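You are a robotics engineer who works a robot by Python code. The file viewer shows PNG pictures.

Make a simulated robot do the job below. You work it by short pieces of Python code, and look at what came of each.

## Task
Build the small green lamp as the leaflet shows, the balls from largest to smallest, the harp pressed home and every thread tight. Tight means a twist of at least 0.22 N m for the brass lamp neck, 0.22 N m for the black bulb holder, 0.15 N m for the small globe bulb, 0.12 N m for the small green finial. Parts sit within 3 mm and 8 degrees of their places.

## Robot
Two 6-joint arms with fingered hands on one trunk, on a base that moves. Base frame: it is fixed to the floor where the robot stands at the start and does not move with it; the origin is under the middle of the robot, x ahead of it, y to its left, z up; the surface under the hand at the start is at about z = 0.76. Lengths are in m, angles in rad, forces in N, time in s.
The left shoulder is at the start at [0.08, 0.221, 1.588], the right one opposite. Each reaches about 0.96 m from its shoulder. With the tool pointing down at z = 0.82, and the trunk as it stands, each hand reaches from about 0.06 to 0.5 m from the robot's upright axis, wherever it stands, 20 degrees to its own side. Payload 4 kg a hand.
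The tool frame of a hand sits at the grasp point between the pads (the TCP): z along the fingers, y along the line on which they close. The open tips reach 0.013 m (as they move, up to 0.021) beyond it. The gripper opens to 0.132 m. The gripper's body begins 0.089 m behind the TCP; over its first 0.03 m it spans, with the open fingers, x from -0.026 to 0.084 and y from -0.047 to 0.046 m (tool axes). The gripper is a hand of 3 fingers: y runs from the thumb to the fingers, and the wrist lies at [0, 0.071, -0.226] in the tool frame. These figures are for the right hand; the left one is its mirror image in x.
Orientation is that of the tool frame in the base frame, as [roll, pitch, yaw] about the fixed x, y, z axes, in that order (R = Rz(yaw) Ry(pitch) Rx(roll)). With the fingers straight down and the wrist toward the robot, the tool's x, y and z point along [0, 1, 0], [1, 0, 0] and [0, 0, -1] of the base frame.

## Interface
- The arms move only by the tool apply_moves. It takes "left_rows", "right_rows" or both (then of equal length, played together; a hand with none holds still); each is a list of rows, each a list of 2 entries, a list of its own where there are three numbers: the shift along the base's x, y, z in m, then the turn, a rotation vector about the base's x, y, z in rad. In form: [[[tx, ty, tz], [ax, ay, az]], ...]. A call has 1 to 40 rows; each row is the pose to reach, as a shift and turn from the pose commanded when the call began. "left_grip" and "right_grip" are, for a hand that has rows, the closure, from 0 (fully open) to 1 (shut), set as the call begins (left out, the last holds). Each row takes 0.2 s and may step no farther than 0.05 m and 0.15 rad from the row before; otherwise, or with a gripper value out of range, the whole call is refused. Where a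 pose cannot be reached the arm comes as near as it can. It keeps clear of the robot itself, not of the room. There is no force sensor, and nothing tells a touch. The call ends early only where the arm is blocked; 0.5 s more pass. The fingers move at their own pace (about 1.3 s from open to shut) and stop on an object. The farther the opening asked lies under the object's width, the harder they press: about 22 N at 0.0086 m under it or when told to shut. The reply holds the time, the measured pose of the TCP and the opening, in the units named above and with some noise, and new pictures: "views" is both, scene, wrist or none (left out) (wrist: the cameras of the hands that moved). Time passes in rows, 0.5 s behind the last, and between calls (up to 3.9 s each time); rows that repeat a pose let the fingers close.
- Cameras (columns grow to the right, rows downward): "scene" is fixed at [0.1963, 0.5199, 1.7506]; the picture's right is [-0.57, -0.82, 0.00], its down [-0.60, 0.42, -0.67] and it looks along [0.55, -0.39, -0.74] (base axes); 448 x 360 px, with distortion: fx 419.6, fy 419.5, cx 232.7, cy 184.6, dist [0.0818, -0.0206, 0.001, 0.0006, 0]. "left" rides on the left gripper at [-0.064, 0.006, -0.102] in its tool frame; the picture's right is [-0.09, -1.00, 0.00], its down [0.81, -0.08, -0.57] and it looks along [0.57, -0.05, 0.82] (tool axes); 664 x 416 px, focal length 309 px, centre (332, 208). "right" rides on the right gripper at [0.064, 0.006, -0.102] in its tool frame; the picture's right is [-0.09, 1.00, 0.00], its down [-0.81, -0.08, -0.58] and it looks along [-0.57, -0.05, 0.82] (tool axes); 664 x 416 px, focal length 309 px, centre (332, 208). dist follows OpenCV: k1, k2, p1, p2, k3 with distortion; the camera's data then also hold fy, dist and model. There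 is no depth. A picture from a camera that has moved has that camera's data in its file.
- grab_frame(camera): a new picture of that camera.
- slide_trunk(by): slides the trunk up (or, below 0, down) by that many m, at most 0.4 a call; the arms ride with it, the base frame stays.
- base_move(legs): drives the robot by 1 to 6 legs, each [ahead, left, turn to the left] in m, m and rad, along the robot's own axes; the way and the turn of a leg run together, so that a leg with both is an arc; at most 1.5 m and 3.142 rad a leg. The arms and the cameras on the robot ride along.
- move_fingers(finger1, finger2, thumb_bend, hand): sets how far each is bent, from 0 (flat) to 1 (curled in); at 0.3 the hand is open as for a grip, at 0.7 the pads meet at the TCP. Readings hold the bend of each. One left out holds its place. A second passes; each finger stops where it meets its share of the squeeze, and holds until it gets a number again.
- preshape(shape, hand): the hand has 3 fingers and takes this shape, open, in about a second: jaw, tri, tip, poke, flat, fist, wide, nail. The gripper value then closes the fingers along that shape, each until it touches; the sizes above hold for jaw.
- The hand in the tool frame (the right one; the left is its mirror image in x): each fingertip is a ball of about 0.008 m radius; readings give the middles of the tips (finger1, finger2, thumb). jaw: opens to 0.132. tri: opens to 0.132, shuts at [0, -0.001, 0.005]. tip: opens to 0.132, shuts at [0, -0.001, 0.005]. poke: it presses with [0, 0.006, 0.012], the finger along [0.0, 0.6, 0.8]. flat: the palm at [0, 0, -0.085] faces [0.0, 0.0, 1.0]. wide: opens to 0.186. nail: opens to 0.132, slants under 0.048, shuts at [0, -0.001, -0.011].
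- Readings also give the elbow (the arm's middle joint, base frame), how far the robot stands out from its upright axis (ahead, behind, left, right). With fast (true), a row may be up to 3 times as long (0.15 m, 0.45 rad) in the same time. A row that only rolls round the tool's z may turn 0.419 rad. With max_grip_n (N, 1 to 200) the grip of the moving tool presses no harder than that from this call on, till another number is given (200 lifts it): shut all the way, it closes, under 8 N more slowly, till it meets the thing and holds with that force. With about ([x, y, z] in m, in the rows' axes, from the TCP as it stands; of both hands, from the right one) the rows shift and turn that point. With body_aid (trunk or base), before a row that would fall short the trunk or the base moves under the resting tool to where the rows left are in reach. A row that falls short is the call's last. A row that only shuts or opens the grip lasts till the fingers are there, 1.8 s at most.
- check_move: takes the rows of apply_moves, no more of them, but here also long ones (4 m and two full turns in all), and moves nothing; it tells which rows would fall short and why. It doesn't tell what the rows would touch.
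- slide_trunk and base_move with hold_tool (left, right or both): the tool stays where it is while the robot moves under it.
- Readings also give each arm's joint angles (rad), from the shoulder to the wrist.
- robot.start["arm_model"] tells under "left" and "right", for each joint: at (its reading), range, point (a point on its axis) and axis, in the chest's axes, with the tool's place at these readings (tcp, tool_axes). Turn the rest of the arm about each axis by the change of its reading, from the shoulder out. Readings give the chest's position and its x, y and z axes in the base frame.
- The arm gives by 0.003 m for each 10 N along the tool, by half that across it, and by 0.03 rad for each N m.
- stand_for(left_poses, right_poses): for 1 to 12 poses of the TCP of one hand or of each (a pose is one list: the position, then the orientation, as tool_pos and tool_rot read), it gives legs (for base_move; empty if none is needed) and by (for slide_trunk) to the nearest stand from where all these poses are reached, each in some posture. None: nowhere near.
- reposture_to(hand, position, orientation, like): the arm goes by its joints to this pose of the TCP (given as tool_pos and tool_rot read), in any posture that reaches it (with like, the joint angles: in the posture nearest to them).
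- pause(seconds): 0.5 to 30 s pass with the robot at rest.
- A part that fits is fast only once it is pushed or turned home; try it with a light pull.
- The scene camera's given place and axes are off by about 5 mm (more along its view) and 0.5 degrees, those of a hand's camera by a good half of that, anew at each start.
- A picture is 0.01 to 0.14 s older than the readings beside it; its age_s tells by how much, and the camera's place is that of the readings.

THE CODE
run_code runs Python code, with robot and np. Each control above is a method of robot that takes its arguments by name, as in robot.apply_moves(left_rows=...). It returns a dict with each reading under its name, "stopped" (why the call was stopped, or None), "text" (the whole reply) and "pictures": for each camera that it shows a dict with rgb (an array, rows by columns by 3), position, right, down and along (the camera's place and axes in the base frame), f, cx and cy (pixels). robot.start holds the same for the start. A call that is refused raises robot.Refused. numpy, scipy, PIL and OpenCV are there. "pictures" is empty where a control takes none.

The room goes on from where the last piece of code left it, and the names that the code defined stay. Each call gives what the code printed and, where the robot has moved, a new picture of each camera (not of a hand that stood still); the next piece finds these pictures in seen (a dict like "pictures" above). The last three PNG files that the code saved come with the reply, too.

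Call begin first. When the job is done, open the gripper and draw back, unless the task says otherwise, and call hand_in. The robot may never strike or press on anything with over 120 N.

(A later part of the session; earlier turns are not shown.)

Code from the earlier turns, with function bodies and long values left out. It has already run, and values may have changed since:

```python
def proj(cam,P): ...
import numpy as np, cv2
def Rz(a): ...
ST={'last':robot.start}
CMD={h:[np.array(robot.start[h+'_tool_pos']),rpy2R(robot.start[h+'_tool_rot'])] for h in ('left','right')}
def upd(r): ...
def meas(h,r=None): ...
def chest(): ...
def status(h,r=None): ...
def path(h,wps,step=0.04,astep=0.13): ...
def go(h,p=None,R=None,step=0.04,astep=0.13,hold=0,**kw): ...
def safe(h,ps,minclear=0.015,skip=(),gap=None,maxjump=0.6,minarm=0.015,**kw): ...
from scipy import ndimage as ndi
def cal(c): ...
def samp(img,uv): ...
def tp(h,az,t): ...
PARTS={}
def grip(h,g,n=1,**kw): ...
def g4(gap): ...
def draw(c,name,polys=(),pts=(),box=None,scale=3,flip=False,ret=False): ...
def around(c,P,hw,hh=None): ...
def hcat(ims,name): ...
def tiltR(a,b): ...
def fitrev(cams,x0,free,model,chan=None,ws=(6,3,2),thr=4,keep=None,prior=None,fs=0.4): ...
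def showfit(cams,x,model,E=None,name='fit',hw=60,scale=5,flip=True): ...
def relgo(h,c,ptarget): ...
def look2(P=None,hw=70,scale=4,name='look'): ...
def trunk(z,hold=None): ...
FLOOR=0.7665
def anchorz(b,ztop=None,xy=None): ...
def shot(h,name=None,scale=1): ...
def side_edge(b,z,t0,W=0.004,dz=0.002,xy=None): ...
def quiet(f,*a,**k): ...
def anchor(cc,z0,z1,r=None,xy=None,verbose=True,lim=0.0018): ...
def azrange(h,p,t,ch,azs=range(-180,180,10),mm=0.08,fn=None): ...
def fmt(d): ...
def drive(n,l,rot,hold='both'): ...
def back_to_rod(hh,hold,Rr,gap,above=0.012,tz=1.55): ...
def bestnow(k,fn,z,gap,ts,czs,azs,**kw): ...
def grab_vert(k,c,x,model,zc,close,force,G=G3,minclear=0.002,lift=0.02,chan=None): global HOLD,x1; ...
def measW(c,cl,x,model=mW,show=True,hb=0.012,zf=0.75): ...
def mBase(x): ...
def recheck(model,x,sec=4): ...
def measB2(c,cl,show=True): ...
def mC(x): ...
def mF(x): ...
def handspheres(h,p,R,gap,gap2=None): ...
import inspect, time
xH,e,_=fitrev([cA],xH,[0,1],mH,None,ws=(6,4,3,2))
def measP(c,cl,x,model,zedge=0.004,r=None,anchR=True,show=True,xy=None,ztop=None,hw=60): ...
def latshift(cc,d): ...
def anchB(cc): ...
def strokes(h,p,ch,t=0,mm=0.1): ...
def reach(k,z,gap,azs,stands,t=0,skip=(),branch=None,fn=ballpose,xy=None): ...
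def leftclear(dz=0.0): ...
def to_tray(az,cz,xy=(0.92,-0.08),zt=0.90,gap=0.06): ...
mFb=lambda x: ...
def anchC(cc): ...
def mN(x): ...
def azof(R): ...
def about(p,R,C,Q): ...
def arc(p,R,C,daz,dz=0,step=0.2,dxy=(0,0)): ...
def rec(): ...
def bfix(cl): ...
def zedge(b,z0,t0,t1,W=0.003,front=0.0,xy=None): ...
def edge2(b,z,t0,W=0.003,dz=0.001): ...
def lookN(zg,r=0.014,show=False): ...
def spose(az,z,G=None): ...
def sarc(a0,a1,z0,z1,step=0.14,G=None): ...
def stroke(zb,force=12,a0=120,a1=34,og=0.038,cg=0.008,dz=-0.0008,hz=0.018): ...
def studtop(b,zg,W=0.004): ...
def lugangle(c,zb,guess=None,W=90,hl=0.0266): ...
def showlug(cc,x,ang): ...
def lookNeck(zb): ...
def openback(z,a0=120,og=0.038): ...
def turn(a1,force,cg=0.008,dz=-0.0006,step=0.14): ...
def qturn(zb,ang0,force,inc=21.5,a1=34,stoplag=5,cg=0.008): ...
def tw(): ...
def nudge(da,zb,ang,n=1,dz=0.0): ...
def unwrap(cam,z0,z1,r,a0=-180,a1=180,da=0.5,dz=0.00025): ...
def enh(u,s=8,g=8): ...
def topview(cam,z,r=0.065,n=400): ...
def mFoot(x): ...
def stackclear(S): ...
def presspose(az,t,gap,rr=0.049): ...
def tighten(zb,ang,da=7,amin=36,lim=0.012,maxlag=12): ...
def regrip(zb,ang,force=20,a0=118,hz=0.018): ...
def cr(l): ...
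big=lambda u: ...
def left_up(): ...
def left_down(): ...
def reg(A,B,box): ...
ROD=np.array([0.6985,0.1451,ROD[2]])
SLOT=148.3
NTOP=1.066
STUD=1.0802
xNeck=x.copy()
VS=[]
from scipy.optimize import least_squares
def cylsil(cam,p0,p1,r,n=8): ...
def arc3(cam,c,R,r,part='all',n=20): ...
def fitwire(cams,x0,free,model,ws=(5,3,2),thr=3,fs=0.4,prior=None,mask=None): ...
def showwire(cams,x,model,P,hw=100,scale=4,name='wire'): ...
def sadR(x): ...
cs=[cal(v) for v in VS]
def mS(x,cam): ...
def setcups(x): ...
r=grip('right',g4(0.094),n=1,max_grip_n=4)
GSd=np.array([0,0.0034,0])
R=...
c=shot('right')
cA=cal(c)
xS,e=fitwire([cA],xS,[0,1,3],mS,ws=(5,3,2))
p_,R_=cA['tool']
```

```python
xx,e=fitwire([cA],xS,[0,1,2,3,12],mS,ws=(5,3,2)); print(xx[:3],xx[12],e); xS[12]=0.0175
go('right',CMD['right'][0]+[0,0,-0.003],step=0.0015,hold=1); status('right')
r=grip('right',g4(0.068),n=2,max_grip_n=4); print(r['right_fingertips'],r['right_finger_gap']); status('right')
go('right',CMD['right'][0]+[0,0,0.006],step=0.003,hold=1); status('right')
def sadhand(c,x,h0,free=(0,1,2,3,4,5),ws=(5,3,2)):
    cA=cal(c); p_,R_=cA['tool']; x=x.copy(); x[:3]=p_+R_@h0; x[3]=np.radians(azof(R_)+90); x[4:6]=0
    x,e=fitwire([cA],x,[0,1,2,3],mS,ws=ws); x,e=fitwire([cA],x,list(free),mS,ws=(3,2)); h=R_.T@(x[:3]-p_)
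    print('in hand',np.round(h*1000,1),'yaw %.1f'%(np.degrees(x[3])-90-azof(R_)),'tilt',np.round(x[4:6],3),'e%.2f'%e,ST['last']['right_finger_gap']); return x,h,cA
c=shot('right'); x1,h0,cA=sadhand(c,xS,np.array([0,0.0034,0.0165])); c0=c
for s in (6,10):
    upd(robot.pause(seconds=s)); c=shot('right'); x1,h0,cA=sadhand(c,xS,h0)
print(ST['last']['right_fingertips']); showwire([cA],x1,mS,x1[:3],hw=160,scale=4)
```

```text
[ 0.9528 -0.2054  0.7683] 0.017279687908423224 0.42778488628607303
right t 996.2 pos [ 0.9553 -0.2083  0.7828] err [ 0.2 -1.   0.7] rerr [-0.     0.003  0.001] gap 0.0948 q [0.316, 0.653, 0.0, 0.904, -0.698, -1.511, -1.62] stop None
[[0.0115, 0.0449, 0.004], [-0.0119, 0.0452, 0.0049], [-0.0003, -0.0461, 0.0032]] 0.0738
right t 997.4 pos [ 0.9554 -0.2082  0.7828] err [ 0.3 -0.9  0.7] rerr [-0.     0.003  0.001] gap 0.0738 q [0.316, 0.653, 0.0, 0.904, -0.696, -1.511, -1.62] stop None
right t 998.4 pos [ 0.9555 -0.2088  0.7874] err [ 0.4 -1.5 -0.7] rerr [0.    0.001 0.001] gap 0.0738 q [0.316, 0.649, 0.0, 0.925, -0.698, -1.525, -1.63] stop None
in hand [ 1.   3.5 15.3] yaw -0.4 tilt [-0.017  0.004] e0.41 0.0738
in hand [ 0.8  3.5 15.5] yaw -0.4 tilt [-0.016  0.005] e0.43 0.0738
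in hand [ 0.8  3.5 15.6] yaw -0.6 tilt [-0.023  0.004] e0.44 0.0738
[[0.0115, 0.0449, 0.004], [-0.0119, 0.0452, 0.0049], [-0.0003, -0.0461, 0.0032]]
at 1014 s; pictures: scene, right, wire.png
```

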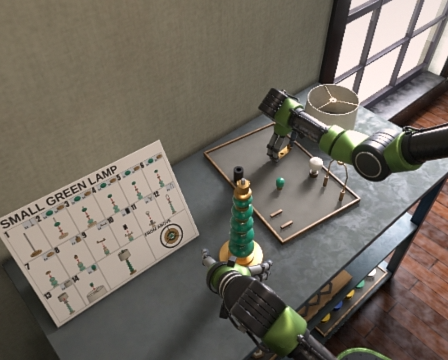

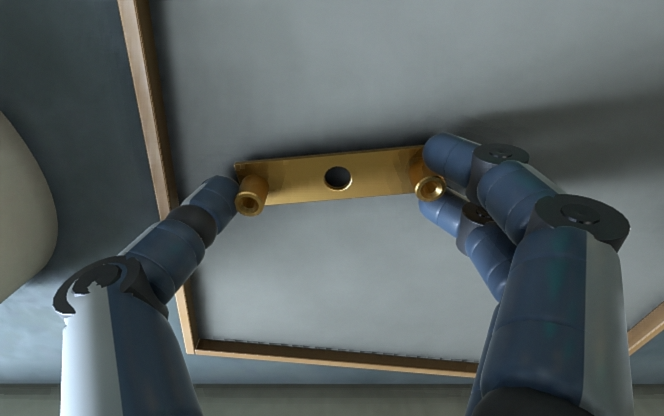

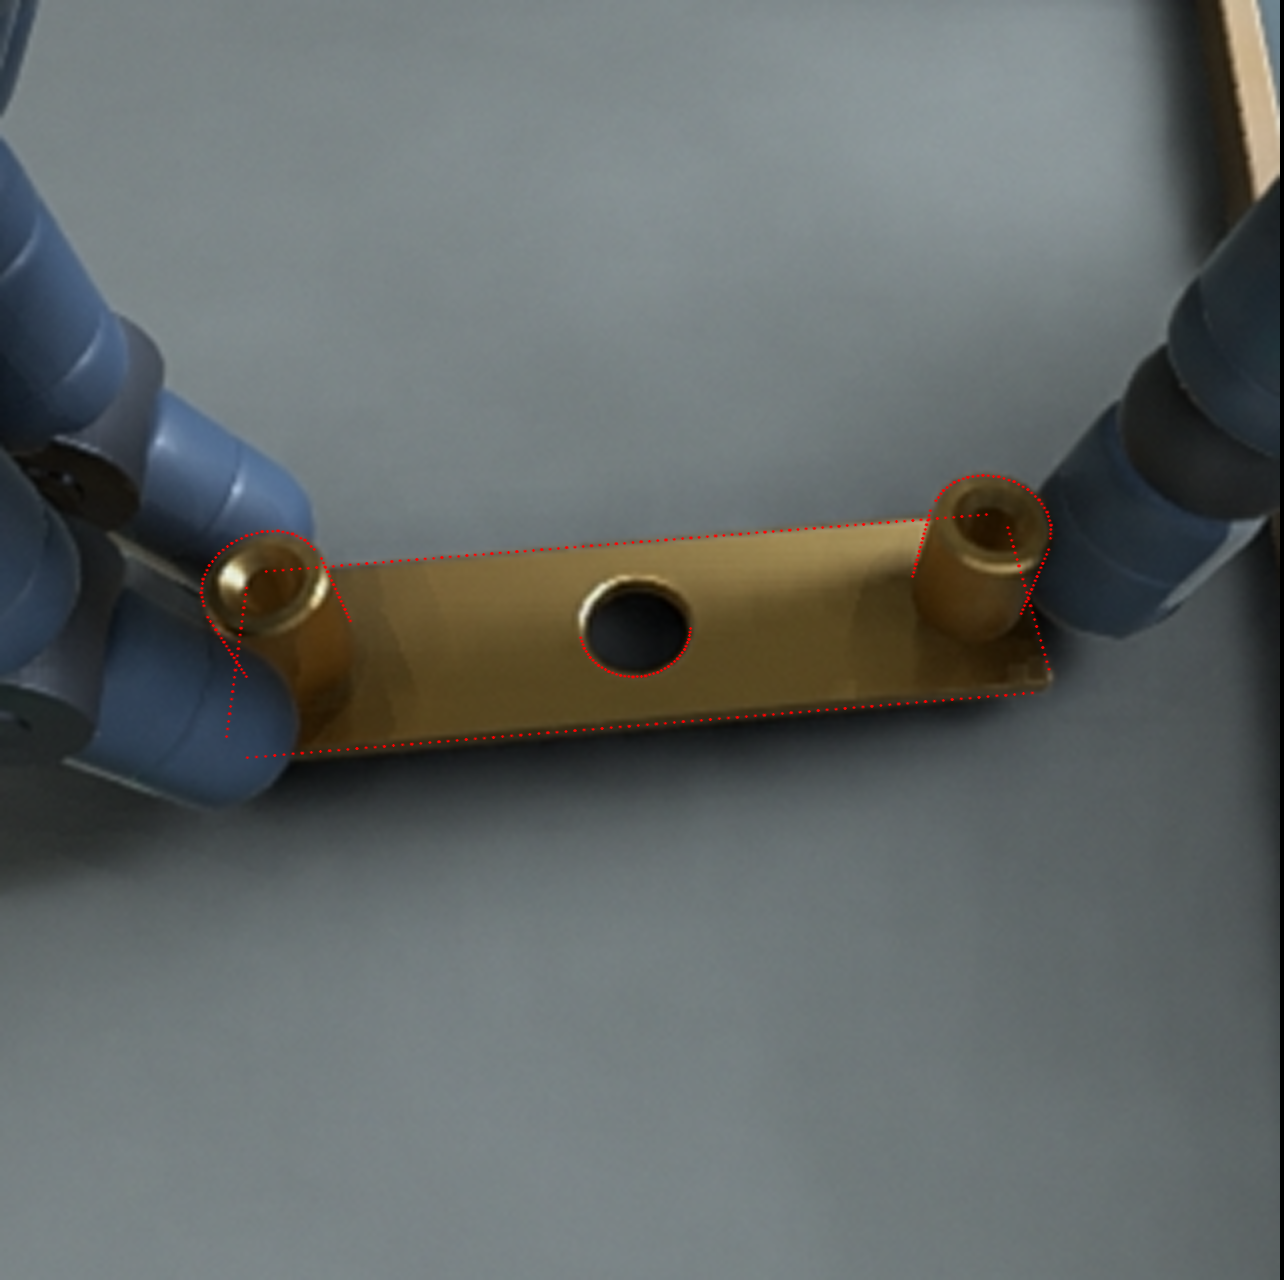

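```python
PARTS.pop('cupL'); PARTS.pop('cupR'); HS=h0.copy()
p0=CMD['right'][0]; Rr=tp('right',np.radians(SLOT-90+0.5),0)
safe('right',path('right',[((p0[0],p0[1],0.83),None,0.010),((p0[0],p0[1],0.875),None,0.02),((0.88,-0.08,0.89),Rr,0.025)]),gap=0.076,minclear=0.005)
trunk(chest()[0][2]+1.075-meas('left')[0][2]); trunk(1.56,hold='both')
pr=np.array([ROD[0],ROD[1],STUD+0.012])-Rr@HS
safe('right',path('right',[((0.80,0.02,pr[2]+0.015),Rr,0.03),(pr+[0,0,0.012],Rr,0.025),(pr,Rr,0.01)]),gap=0.076,minclear=0.008); go('right',hold=1); status('right')
c,cl=look2(hw=95,scale=4.5); x1,h0,cA=sadhand(c,xS,HS)
```

```text
chk right n=15 ikerr 0.0000 margin 0.30 jump 0.09 clear 0.019 ('f2nailtip', 'table', 0) arms 0.232 ('fore', 'other-f2nailtip', 14) qend [ 0.09  0.42  1.61 -0.54 -1.56 -2.35]
trunk [0.1766, -0.0641, 1.4811] None
trunk [0.1781, -0.0631, 1.5607] None
chk right n=15 ikerr 0.0000 margin 0.15 jump 0.06 clear 0.024 ('f2nailtip', 'rod', 10) arms 0.072 ('f2nailtip', 'other-thtip', 14) qend [-0.48  0.39  1.6  -0.73 -1.84 -1.91]
right t 1027.1 pos [0.7015 0.1434 1.1095] err [-0.4 -0.5  1.7] rerr [ 0.005  0.002 -0.003] gap 0.0737 q [-0.478, 0.379, 0.0, 1.627, -0.723, -1.845, -1.916] stop None
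in hand [ 0.6  3.2 15.8] yaw 0.6 tilt [ 0.011 -0.003] e0.32 0.0737
at 1027 s; pictures: scene, right, left, look.png
```

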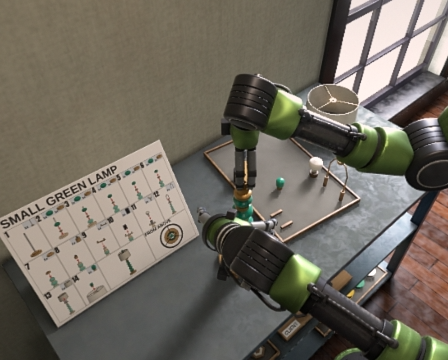

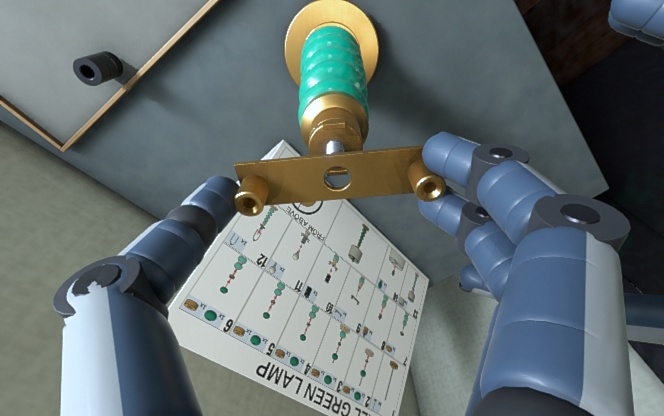

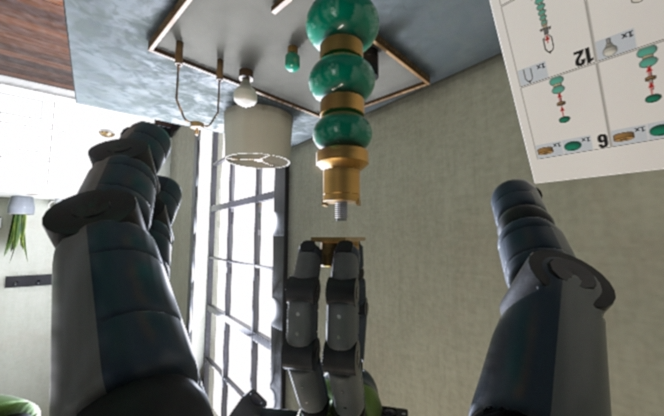

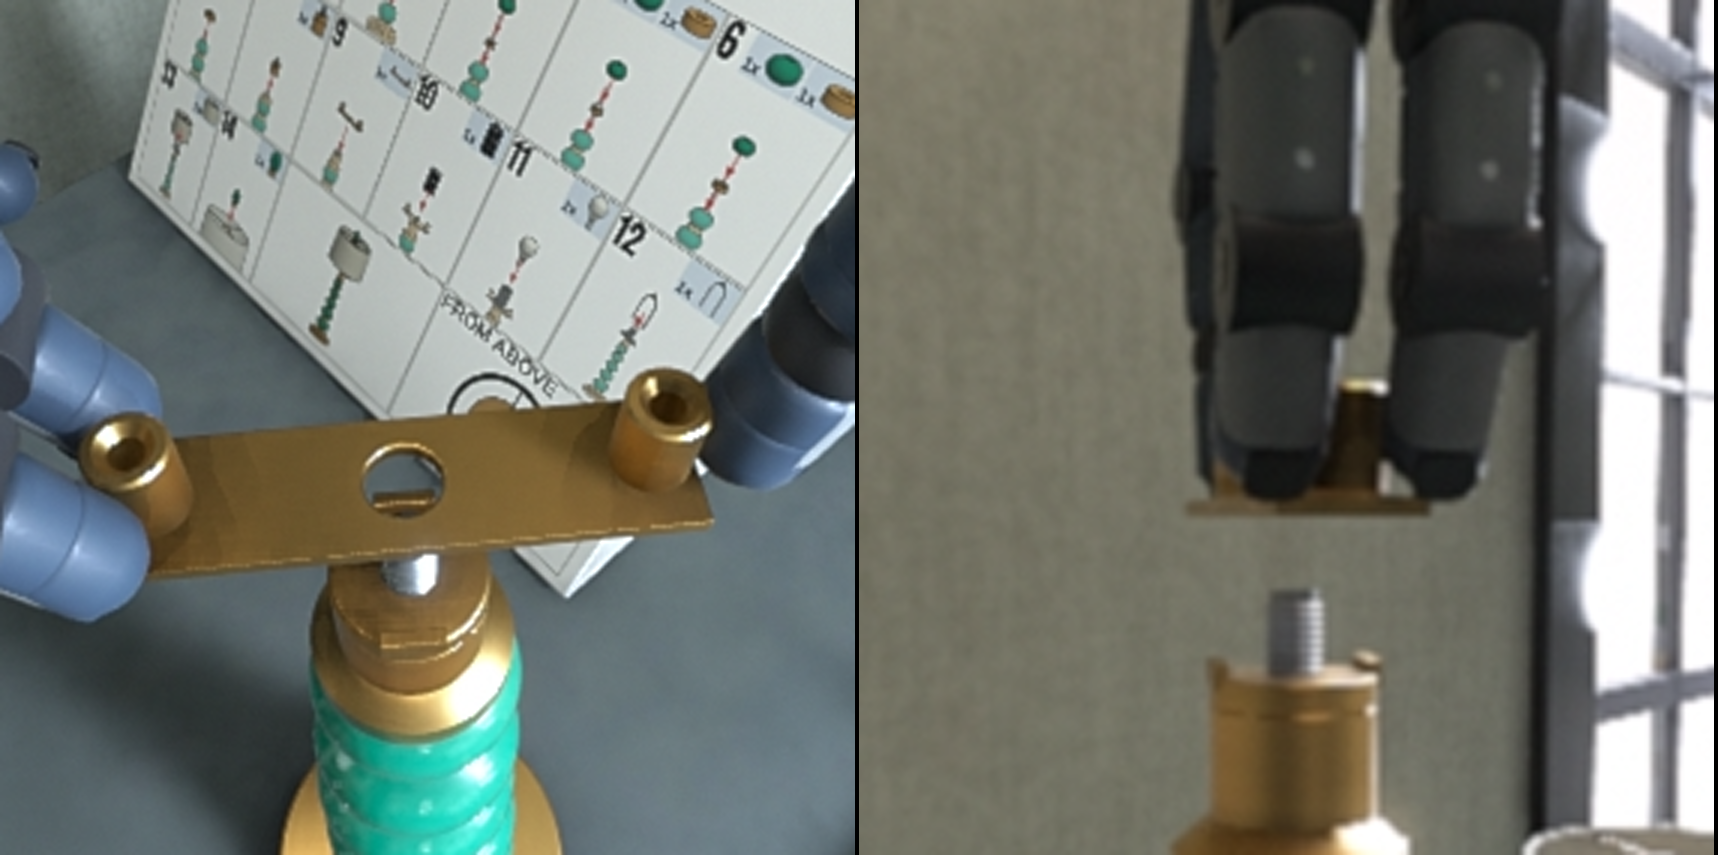

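```python
def anchL(cl):
    b=anchor(cal(cl),1.070,1.077,r=0.0048,lim=0.003,verbose=False); b=anchor(b,1.070,1.077,r=0.0048,verbose=False); return quiet(anchorz,b,STUD)
def anchRN(c):
    cc=cal(c); xx=xNeck.copy(); xx[:2]=ROD[:2]
    d=anchor(cc,1.048,1.060,r=0.014,verbose=True); return d
def measS(c,cl):
    a=anchRN(c); b=anchL(cl); p_,R_=a['tool']; x=xS.copy(); x[:3]=p_+R_@HS; x[3]=np.radians(azof(R_)+90); x[4:6]=0
    x,e=fitwire([a],x,[0,1,2,3],mS,ws=(5,3,2)); x,e=fitwire([a],x,[0,1,2,3,4,5],mS,ws=(3,2)); print('  right only',np.round((x[:3]-[ROD[0],ROD[1],STUD])*1000,1),'yaw %.1f'%np.degrees(x[3]),np.round(x[4:6],3))
    w=ROD[:2]-b['position'][:2]; D=np.linalg.norm(w); w/=D; s=np.array([w[1],-w[0]]); R=sadR(x)
    cor=np.array([x[:3]+R@[i*x[6],j*x[7],0.001] for i in (1,-1) for j in (1,-1)]); rel=cor[:,:2]-b['position'][:2]; t=(rel@s)/(rel@w)*D; zz=b['position'][2]+(cor[:,2]-b['position'][2])*D/(rel@w)
    dl=[]
    for i in (t.argmin(),t.argmax()):
        zb_=zedge(b,zz[i]-0.001,t[i]-np.sign(t[i])*0.004,t[i]-np.sign(t[i])*0.001,W=0.0022); e_=side_edge(b,zb_+0.001,t[i],W=0.0035,dz=0.0004); dl.append((e_-t[i])*(rel@w)[i]/D); print('   corner z %.1f lat %.1f'%((zb_-zz[i]+0.001)*1000,dl[-1]*1000))
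    u=x[:3]-a['position']; u[2]=0; u/=np.linalg.norm(u); k=np.mean(dl)/(u[:2]@s); x[:3]+=u*k
    off=x[:3]-[ROD[0],ROD[1],STUD]; print('  offset',np.round(off*1000,1)); showwire([a,b],x,mS,x[:3],hw=130,scale=3.3); return x,off
x1,off=measS(c,cl)
```

```text
anchor right shift 0.50 width 28.20
  right only [-0.7  0.1 13.2] yaw 149.5 [0.012 0.003]
   corner z 1.2 lat -1.4
   corner z 0.2 lat -2.0
  offset [ 0.2  1.5 13.2]
at 1027 s; pictures: wire.png
```

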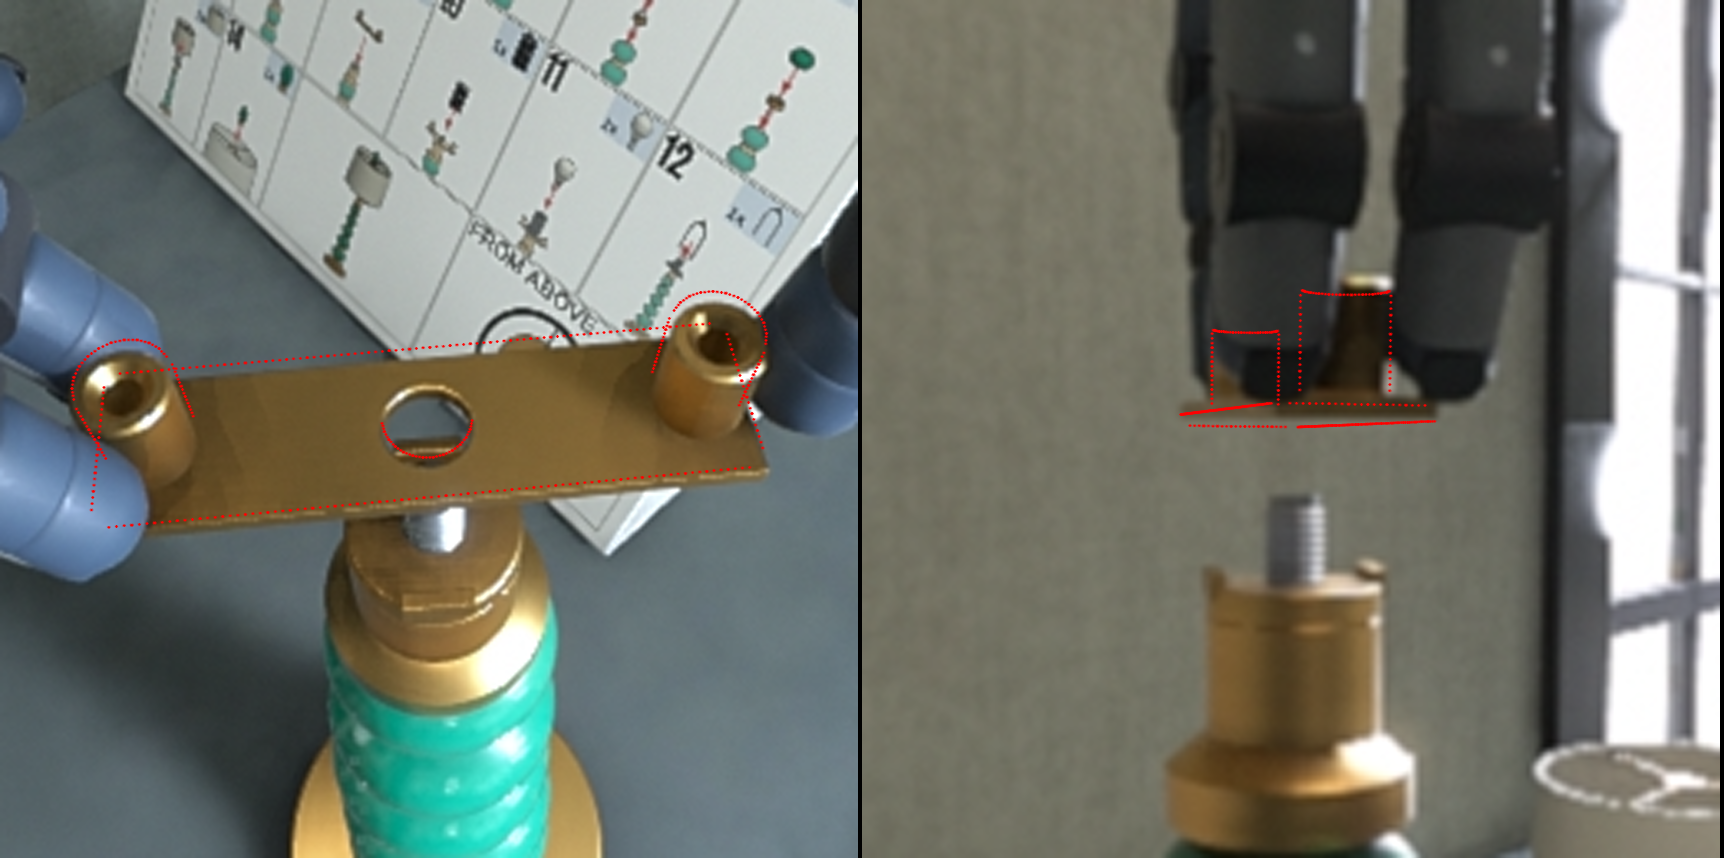

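```python
cc=cal(c); xx=xNeck.copy(); xx[:2]=ROD[:2]; xx,e,_=fitrev([cc],xx,[0,1],lambda x:(lambda r:(r[0],r[1],r[2][:1]))(mN(x)),None,ws=(5,3,2)); print('neck seen at',(xx[:2]-ROD[:2])*1000)
p,R=CMD['right']; p,R=about(p,R,p+R@HS,Rz(np.radians(SLOT)-x1[3]))
go('right',p+[-off[0],-off[1],0.0025-off[2]-0.0005],R,step=0.004,hold=1); status('right')
c=shot('right'); cl=shot('left'); x1,off=measS(c,cl)
```

```text
neck seen at [-0.4855 -0.7441]
right t 1028.0 pos [0.7016 0.1414 1.0977] err [-0.1 -1.   1.1] rerr [ 0.001 -0.     0.004] gap 0.0737 q [-0.478, 0.37, 0.0, 1.604, -0.726, -1.833, -1.885] stop None
  anchor right shift 0.55 width 28.50
  right only [-0.6 -2.1  1.3] yaw 147.9 [-0.002 -0.012]
   corner z -1.6 lat -1.2
   corner z -1.0 lat -1.4
  offset [ 0.1 -1.   1.3]
at 1028 s; pictures: scene, right, wire.png
```

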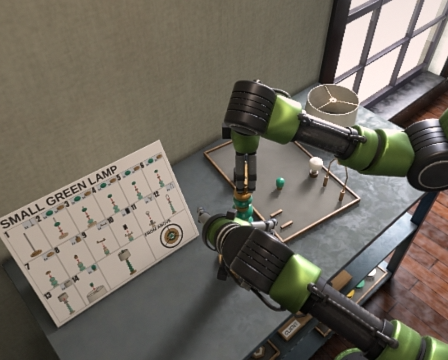

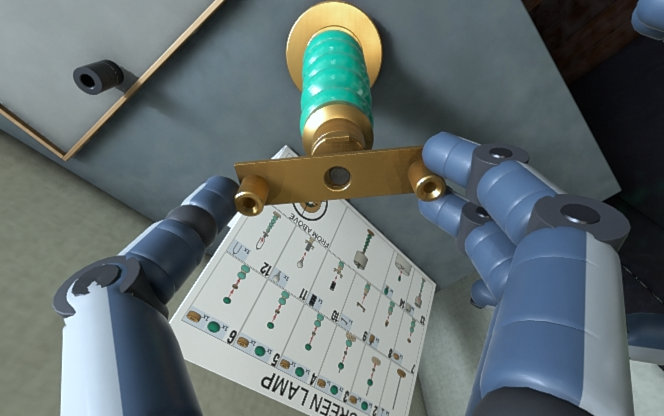

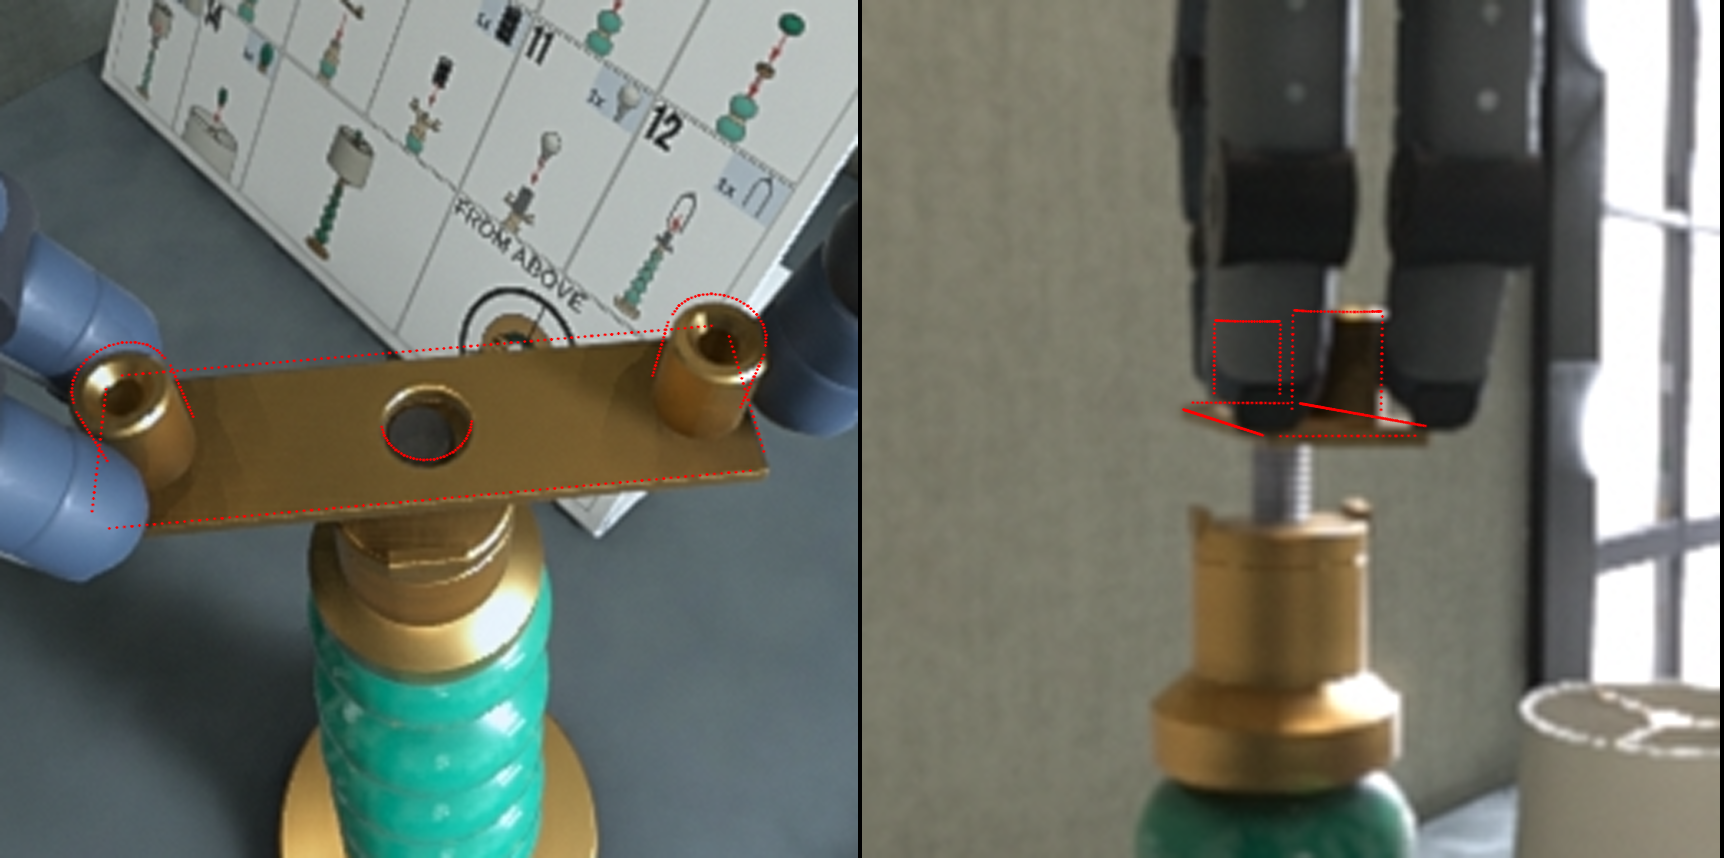

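```python
go('right',CMD['right'][0]+[-0.0004,0.0011,-0.0005],step=0.002,hold=1); status('right')
ims=[]
for dz in (-0.003,-0.004):
    go('right',CMD['right'][0]+[0,0,dz],step=0.0015,hold=1); status('right'); c=shot('right'); x1,h0,cA=sadhand(c,xS,HS)
    ims.append(draw(cA,None,box=around(cA,x1[:3],50),scale=6,flip=True,ret=True))
    if abs(h0[2]-HS[2])>0.0015: break
cl=shot('left'); ims.append(draw(cal(cl),None,box=around(cal(cl),x1[:3],50),scale=6,flip=True,ret=True)); hcat(ims,'s')
```

```text
right t 1028.6 pos [0.7017 0.144  1.0979] err [0.4 0.5 1.8] rerr [-0.002 -0.001  0.002] gap 0.0737 q [-0.478, 0.372, 0.0, 1.6, -0.726, -1.833, -1.881] stop None
right t 1029.4 pos [0.7012 0.1424 1.0948] err [-0.1 -1.1  1.7] rerr [-0.002 -0.001  0.002] gap 0.0737 q [-0.478, 0.368, 0.0, 1.595, -0.724, -1.827, -1.876] stop None
in hand [ 0.5  3.3 15.9] yaw 0.5 tilt [ 0.002 -0.007] e0.36 0.0737
right t 1030.3 pos [0.7012 0.1425 1.0904] err [-0.1 -1.   1.3] rerr [-0.002 -0.001  0.002] gap 0.0737 q [-0.48, 0.368, 0.0, 1.585, -0.723, -1.819, -1.868] stop None
in hand [ 0.5  3.3 16.1] yaw -0.6 tilt [-0.012 -0.026] e0.27 0.0737
at 1030 s; pictures: scene, right, s.png
```

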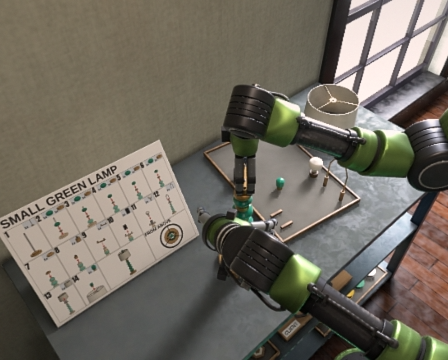

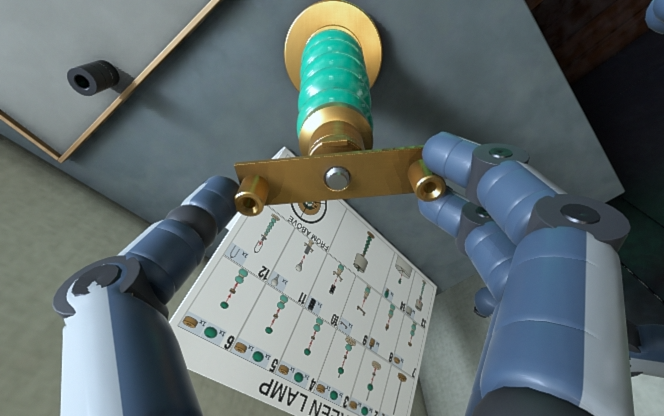

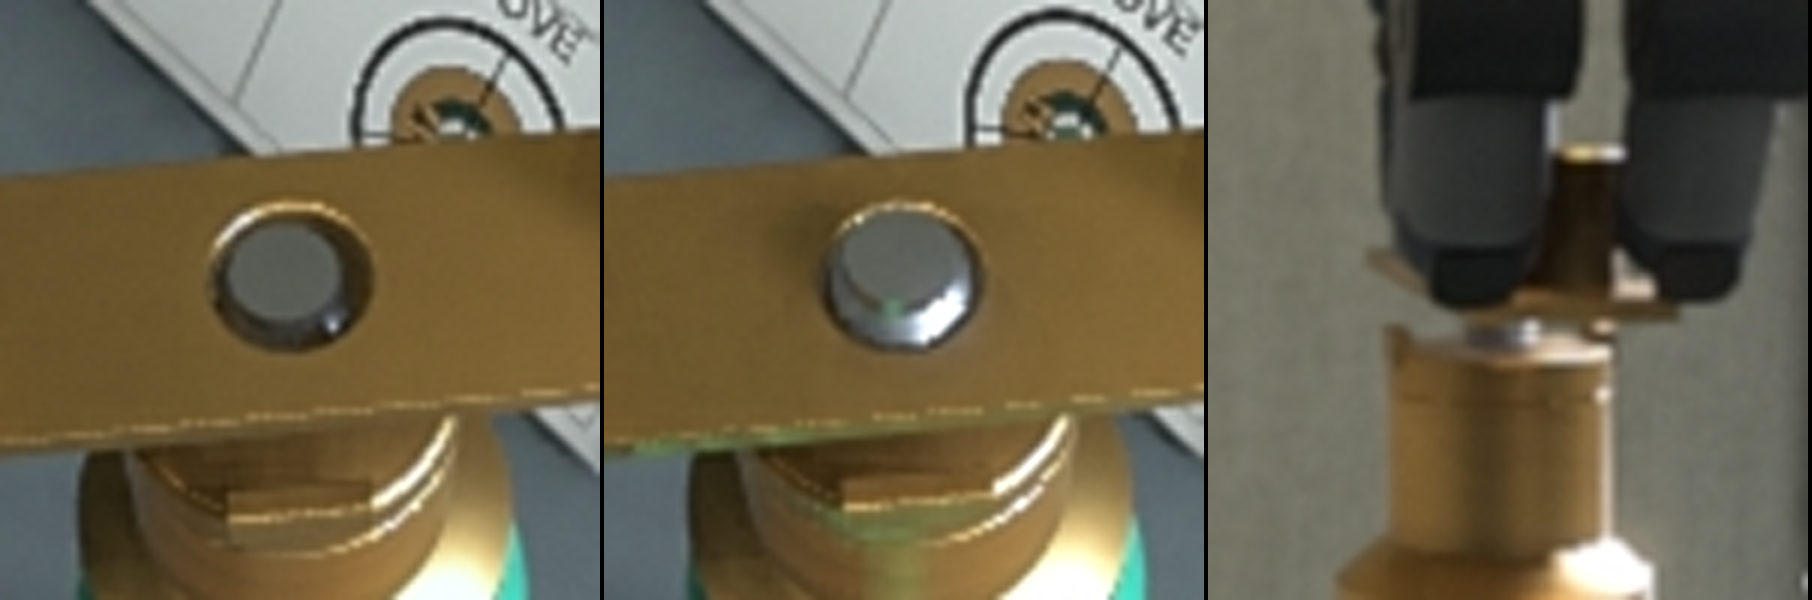

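```python
ims=[]
for dz in (-0.0045,-0.002,-0.002):
    go('right',CMD['right'][0]+[0,0,dz],step=0.0015,hold=1); status('right'); c=shot('right'); x1,h0,cA=sadhand(c,xS,HS); print('   z',x1[2])
    ims.append(draw(cA,None,box=around(cA,x1[:3],50),scale=5,flip=True,ret=True))
    if abs(h0[2]-HS[2])>0.0015: break
cl=shot('left'); ims.append(draw(cal(cl),None,box=around(cal(cl),x1[:3],50),scale=5,flip=True,ret=True)); hcat(ims,'s')
```

```text
right t 1031.3 pos [0.7013 0.1442 1.0863] err [0.  0.7 1.7] rerr [-0.002 -0.001  0.002] gap 0.0737 q [-0.48, 0.365, 0.0, 1.574, -0.721, -1.808, -1.859] stop None
in hand [ 0.5  3.3 15.7] yaw 0.1 tilt [ 0.004 -0.021] e0.32 0.0737
   z 1.0696513399722385
right t 1031.9 pos [0.7009 0.1435 1.0845] err [-0.4  0.   1.9] rerr [-0.    -0.002  0.002] gap 0.0733 q [-0.48, 0.363, 0.0, 1.576, -0.719, -1.806, -1.857] stop None
in hand [-0.1  3.3 15.7] yaw 0.0 tilt [ 0.048 -0.071] e0.30 0.0733
   z 1.0691536517604732
right t 1032.6 pos [0.7011 0.1427 1.0835] err [-0.2 -0.8  2.9] rerr [ 0.004 -0.001  0.001] gap 0.0733 q [-0.478, 0.363, 0.0, 1.573, -0.719, -1.803, -1.855] stop None
in hand [ 0.1  3.1 14.4] yaw 0.3 tilt [ 0.058 -0.09 ] e0.27 0.0733
   z 1.0689321101150002
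at 1033 s; pictures: scene, right
```

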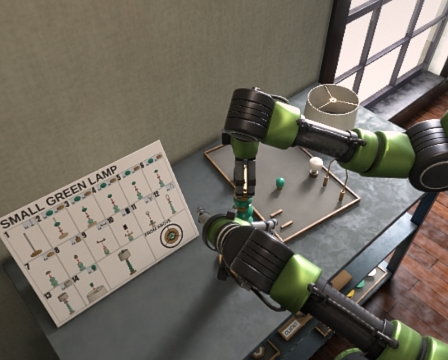

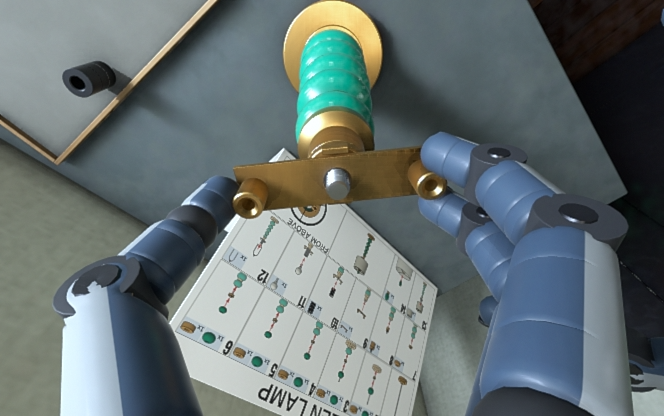

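```python
hcat(ims[-2:],'s1')
go('right',CMD['right'][0]+[0,0,0.0015],step=0.0015)
go('right',CMD['right'][0]+[-0.0007,-0.0011,0],step=0.0015,hold=1); status('right'); c=shot('right'); x1,h0,cA=sadhand(c,xS,HS); print('   z',x1[2])
go('right',CMD['right'][0]+[0,0,-0.002],step=0.001,hold=1); status('right'); c=shot('right'); x1,h0,cA=sadhand(c,xS,HS); print('   z',x1[2])
cl=shot('left'); hcat([draw(cA,None,box=around(cA,x1[:3],50),scale=7,flip=True,ret=True),draw(cal(cl),None,box=around(cal(cl),x1[:3],50),scale=7,flip=True,ret=True)],'s2')
```

```text
right t 1033.5 pos [0.7016 0.1431 1.0824] err [1.  0.7 0.3] rerr [0.003 0.    0.001] gap 0.0733 q [-0.478, 0.36, 0.0, 1.574, -0.719, -1.805, -1.855] stop None
in hand [ 0.2  3.3 14.7] yaw 0.3 tilt [ 0.021 -0.054] e0.30 0.0733
   z 1.0679743849312953
right t 1034.2 pos [0.7013 0.143  1.0822] err [0.7 0.6 2.1] rerr [0.003 0.    0.001] gap 0.0732 q [-0.48, 0.358, 0.0, 1.576, -0.719, -1.805, -1.855] stop None
in hand [ 0.1  3.2 14.4] yaw 0.2 tilt [ 0.012 -0.058] e0.30 0.0732
   z 1.0679680765555501
at 1034 s; pictures: scene, s1.png, s2.png
```

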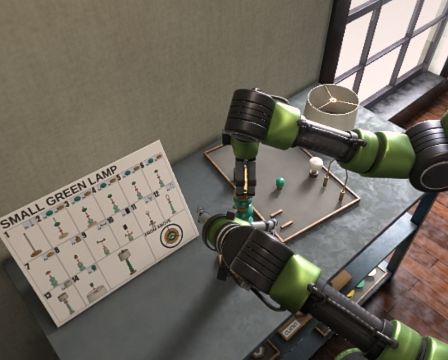

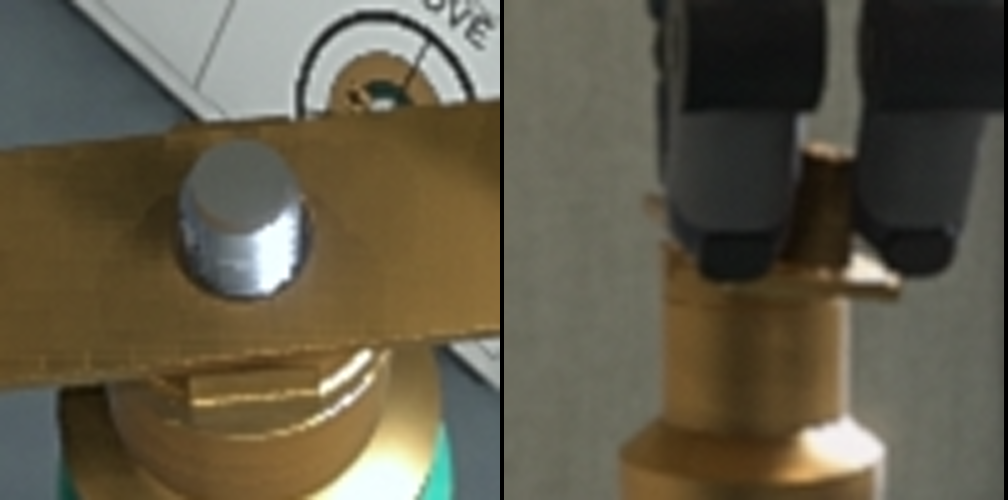

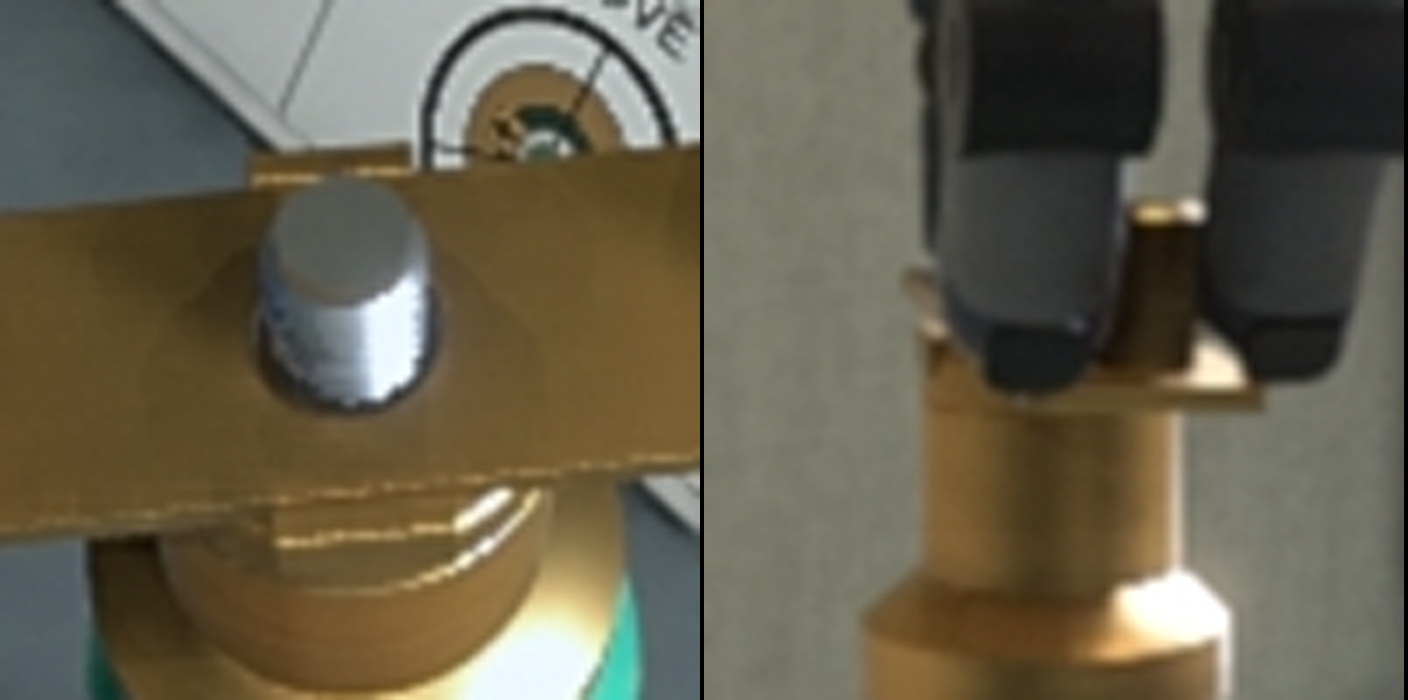

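```python
r=grip('right',g4(0.095),n=2); status('right')
go('right',CMD['right'][0]+[0,0,0.04],step=0.01,hold=1)
c=shot('right'); cl=shot('left'); a=anchRN(c); b=anchL(cl)
x=xS.copy(); x[:3]=[ROD[0],ROD[1],NTOP]; x[3]=np.radians(SLOT); x[4:6]=0
xr,e=fitwire([a],x,[0,1,2,3,4,5],mS,ws=(5,3,2)); print((xr[:3]-x[:3])*1000,np.degrees(xr[3]),xr[4:6],e)
xl,e=fitwire([b],x,[2,4,5],mS,ws=(3,2)); print((xl[:3]-x[:3])*1000,np.degrees(xl[3]),xl[4:6],e)
hcat([draw(a,None,box=around(a,x[:3],100),scale=4,flip=True,ret=True),draw(b,None,box=around(b,x[:3],45),scale=9,flip=True,ret=True)],'s2')
```

```text
right t 1035.6 pos [0.7011 0.1422 1.0802] err [ 0.5 -0.2  0.1] rerr [0.    0.    0.001] gap 0.0963 q [-0.48, 0.358, 0.0, 1.573, -0.719, -1.801, -1.852] stop None
  anchor right shift 1.30 width 27.60
Traceback (most recent call last):
  File "code210", line 5, in <module>
    xr,e=fitwire([a],x,[0,1,2,3,4,5],mS,ws=(5,3,2)); print((xr[:3]-x[:3])*1000,np.degrees(xr[3]),xr[4:6],e)
         ~~~~~~~^^^^^^^^^^^^^^^^^^^^^^^^^^^^^^^^^^^
  File "code200", line 27, in fitwire
    s_=least_squares(res,x[free],loss='cauchy',f_scale=fs,x_scale=0.001,diff_step=None); x[free]=s_.x
  File "code200", line 25, in res
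    xx=x.copy(); xx[free]=v; r=[(((np.concatenate([proj(c,l) for l in model(xx,c)])-e)*n).sum(1))[ok] for c,(e,n,ok) in zip(cams,E)]
                                   ~~~~~~~~~~~~~~~~~~~~~~~~~~~~~~~~~~~~~~~~~~~~~~~~^~
ValueError: operands could not be broadcast together with shapes (124,2) (138,2)
at 1037 s; pictures: scene, right
```

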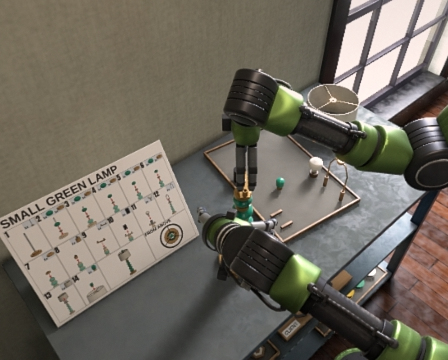

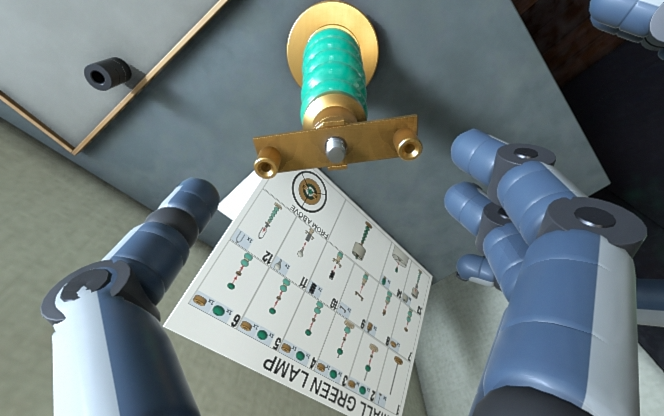

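```python
src=inspect.getsource(fitwire).replace("xx[free]=v;","xx[free]+=v;").replace("least_squares(res,x[free],loss='cauchy',f_scale=fs,x_scale=0.001,diff_step=None); x[free]=s_.x","least_squares(res,np.zeros(len(free)),loss='cauchy',f_scale=fs,x_scale=0.001); x[free]+=s_.x")
exec(src)
xr,e=fitwire([a],x,[0,1,3],mS,ws=(9,6,4)); xr,e=fitwire([a],xr,[0,1,2,3,4,5],mS,ws=(3,2)); print((xr[:3]-x[:3])*1000,np.degrees(xr[3]),xr[4:6],e)
hcat([draw(a,None,box=around(a,x[:3],100),scale=4,flip=True,ret=True),draw(b,None,box=around(b,x[:3],45),scale=9,flip=True,ret=True)],'s2')
```

```text
[-1.2705  1.0266  1.507 ] 151.1177523909003 [0.009  0.0018] 0.30243118915595074
at 1037 s; pictures: s2.png
```

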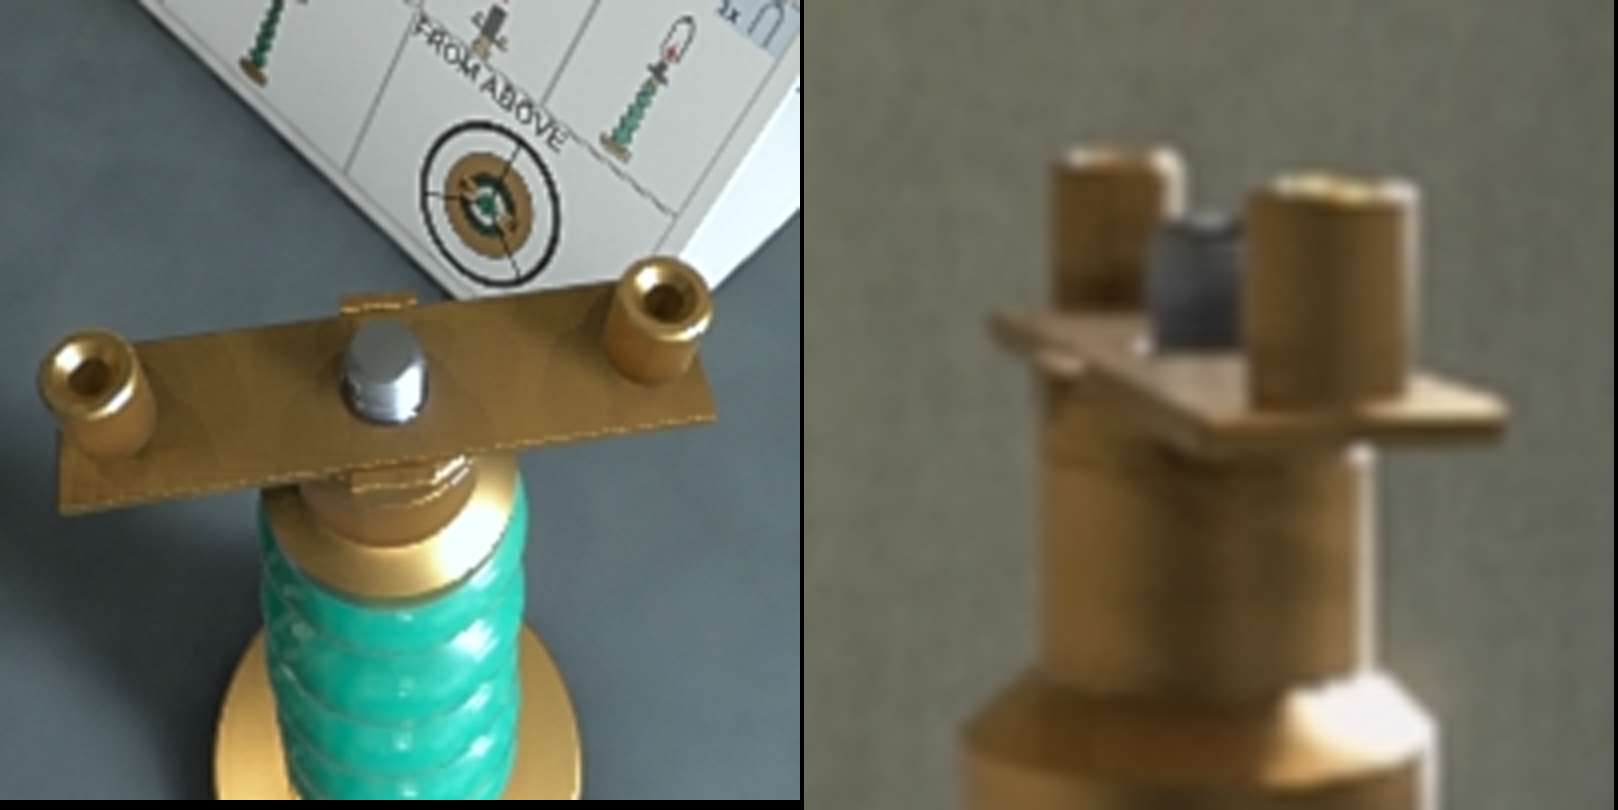

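```python
xSad=xr.copy(); xSad[:3]=[ROD[0],ROD[1],NTOP]; xSad[4:6]=0
def setsad(x):
    R=sadR(x)
    for k,sg in (('cupL',1),('cupR',-1)): P=x[:3]+R@[sg*x[10],0,0]; PARTS[k]=[P[0],P[1],0.0062,x[2]+x[12],x[2]]
    for i,t in enumerate((-0.034,-0.018,0.018,0.034)): P=x[:3]+R@[t,0,0]; PARTS['pl%d'%i]=[P[0],P[1],0.0135,x[2]+0.002,x[2]-0.001]
setsad(xSad)
grip('right',g4(0.05),n=1,max_grip_n=12)
to_tray(70,1.33,xy=(0.92,-0.04),zt=0.98,gap=0.05)
R=tp('right',np.radians(70),0)
safe('right',path('right',[((xH[0],xH[1],0.88),R,0.03),((xH[0],xH[1],0.845),R,0.015)]),gap=0.05,minclear=0.006); go('right',hold=1); status('right')
def mH(x): r,h=x[5],x[6]; return x[:3],tiltR(x[3],x[4]),[([(r-0.0005,0),(r,0.0005),(r,h-0.0005),(r-0.0005,h)],True)]
c=shot('right'); cA=cal(c); xH,e,_=fitrev([cA],xH,[0,1,6],mH,None,ws=(6,4,2)); print(xH,e); showfit([cA],xH,mH,hw=110,scale=4)
```

```text
chk right n=10 ikerr 0.0000 margin 0.16 jump 0.07 clear 0.020 ('f2nailtip', 'cupR', 2) arms 0.100 ('f2nailtip', 'other-thnailtip', 0) qend [ 0.07  0.52  1.42 -0.46 -1.41 -2.45]
trunk [0.1772, -0.0644, 1.4721] None
left after ride (0.07425180968646736, 'thnailtip', 'stack')
trunk [0.178, -0.0649, 1.3301] None
right t 1045.9 pos [ 0.9198 -0.0392  0.9784] err [0. 0. 0.] rerr [0. 0. 0.] gap 0.0496 q [0.068, 0.606, 0.0, 1.569, -0.452, -1.613, -2.541] stop None
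chk right n=7 ikerr 0.0000 margin 0.47 jump 0.08 clear 0.023 ('thnailtip', 'hol', 6) arms 0.211 ('fore', 'other-f2nailtip', 6) qend [ 0.04  0.59  1.18 -0.49 -1.27 -2.35]
right t 1049.1 pos [ 0.9447 -0.0173  0.845 ] err [ 1.6 -0.3  0. ] rerr [0.001 0.003 0.003] gap 0.0496 q [0.051, 0.581, 0.0, 1.206, -0.478, -1.276, -2.361] stop None
[ 0.9425 -0.018   0.7665  0.      0.      0.0159  0.0487] 0.16208264087871527
at 1049 s; pictures: scene, right, left, fit.png
```

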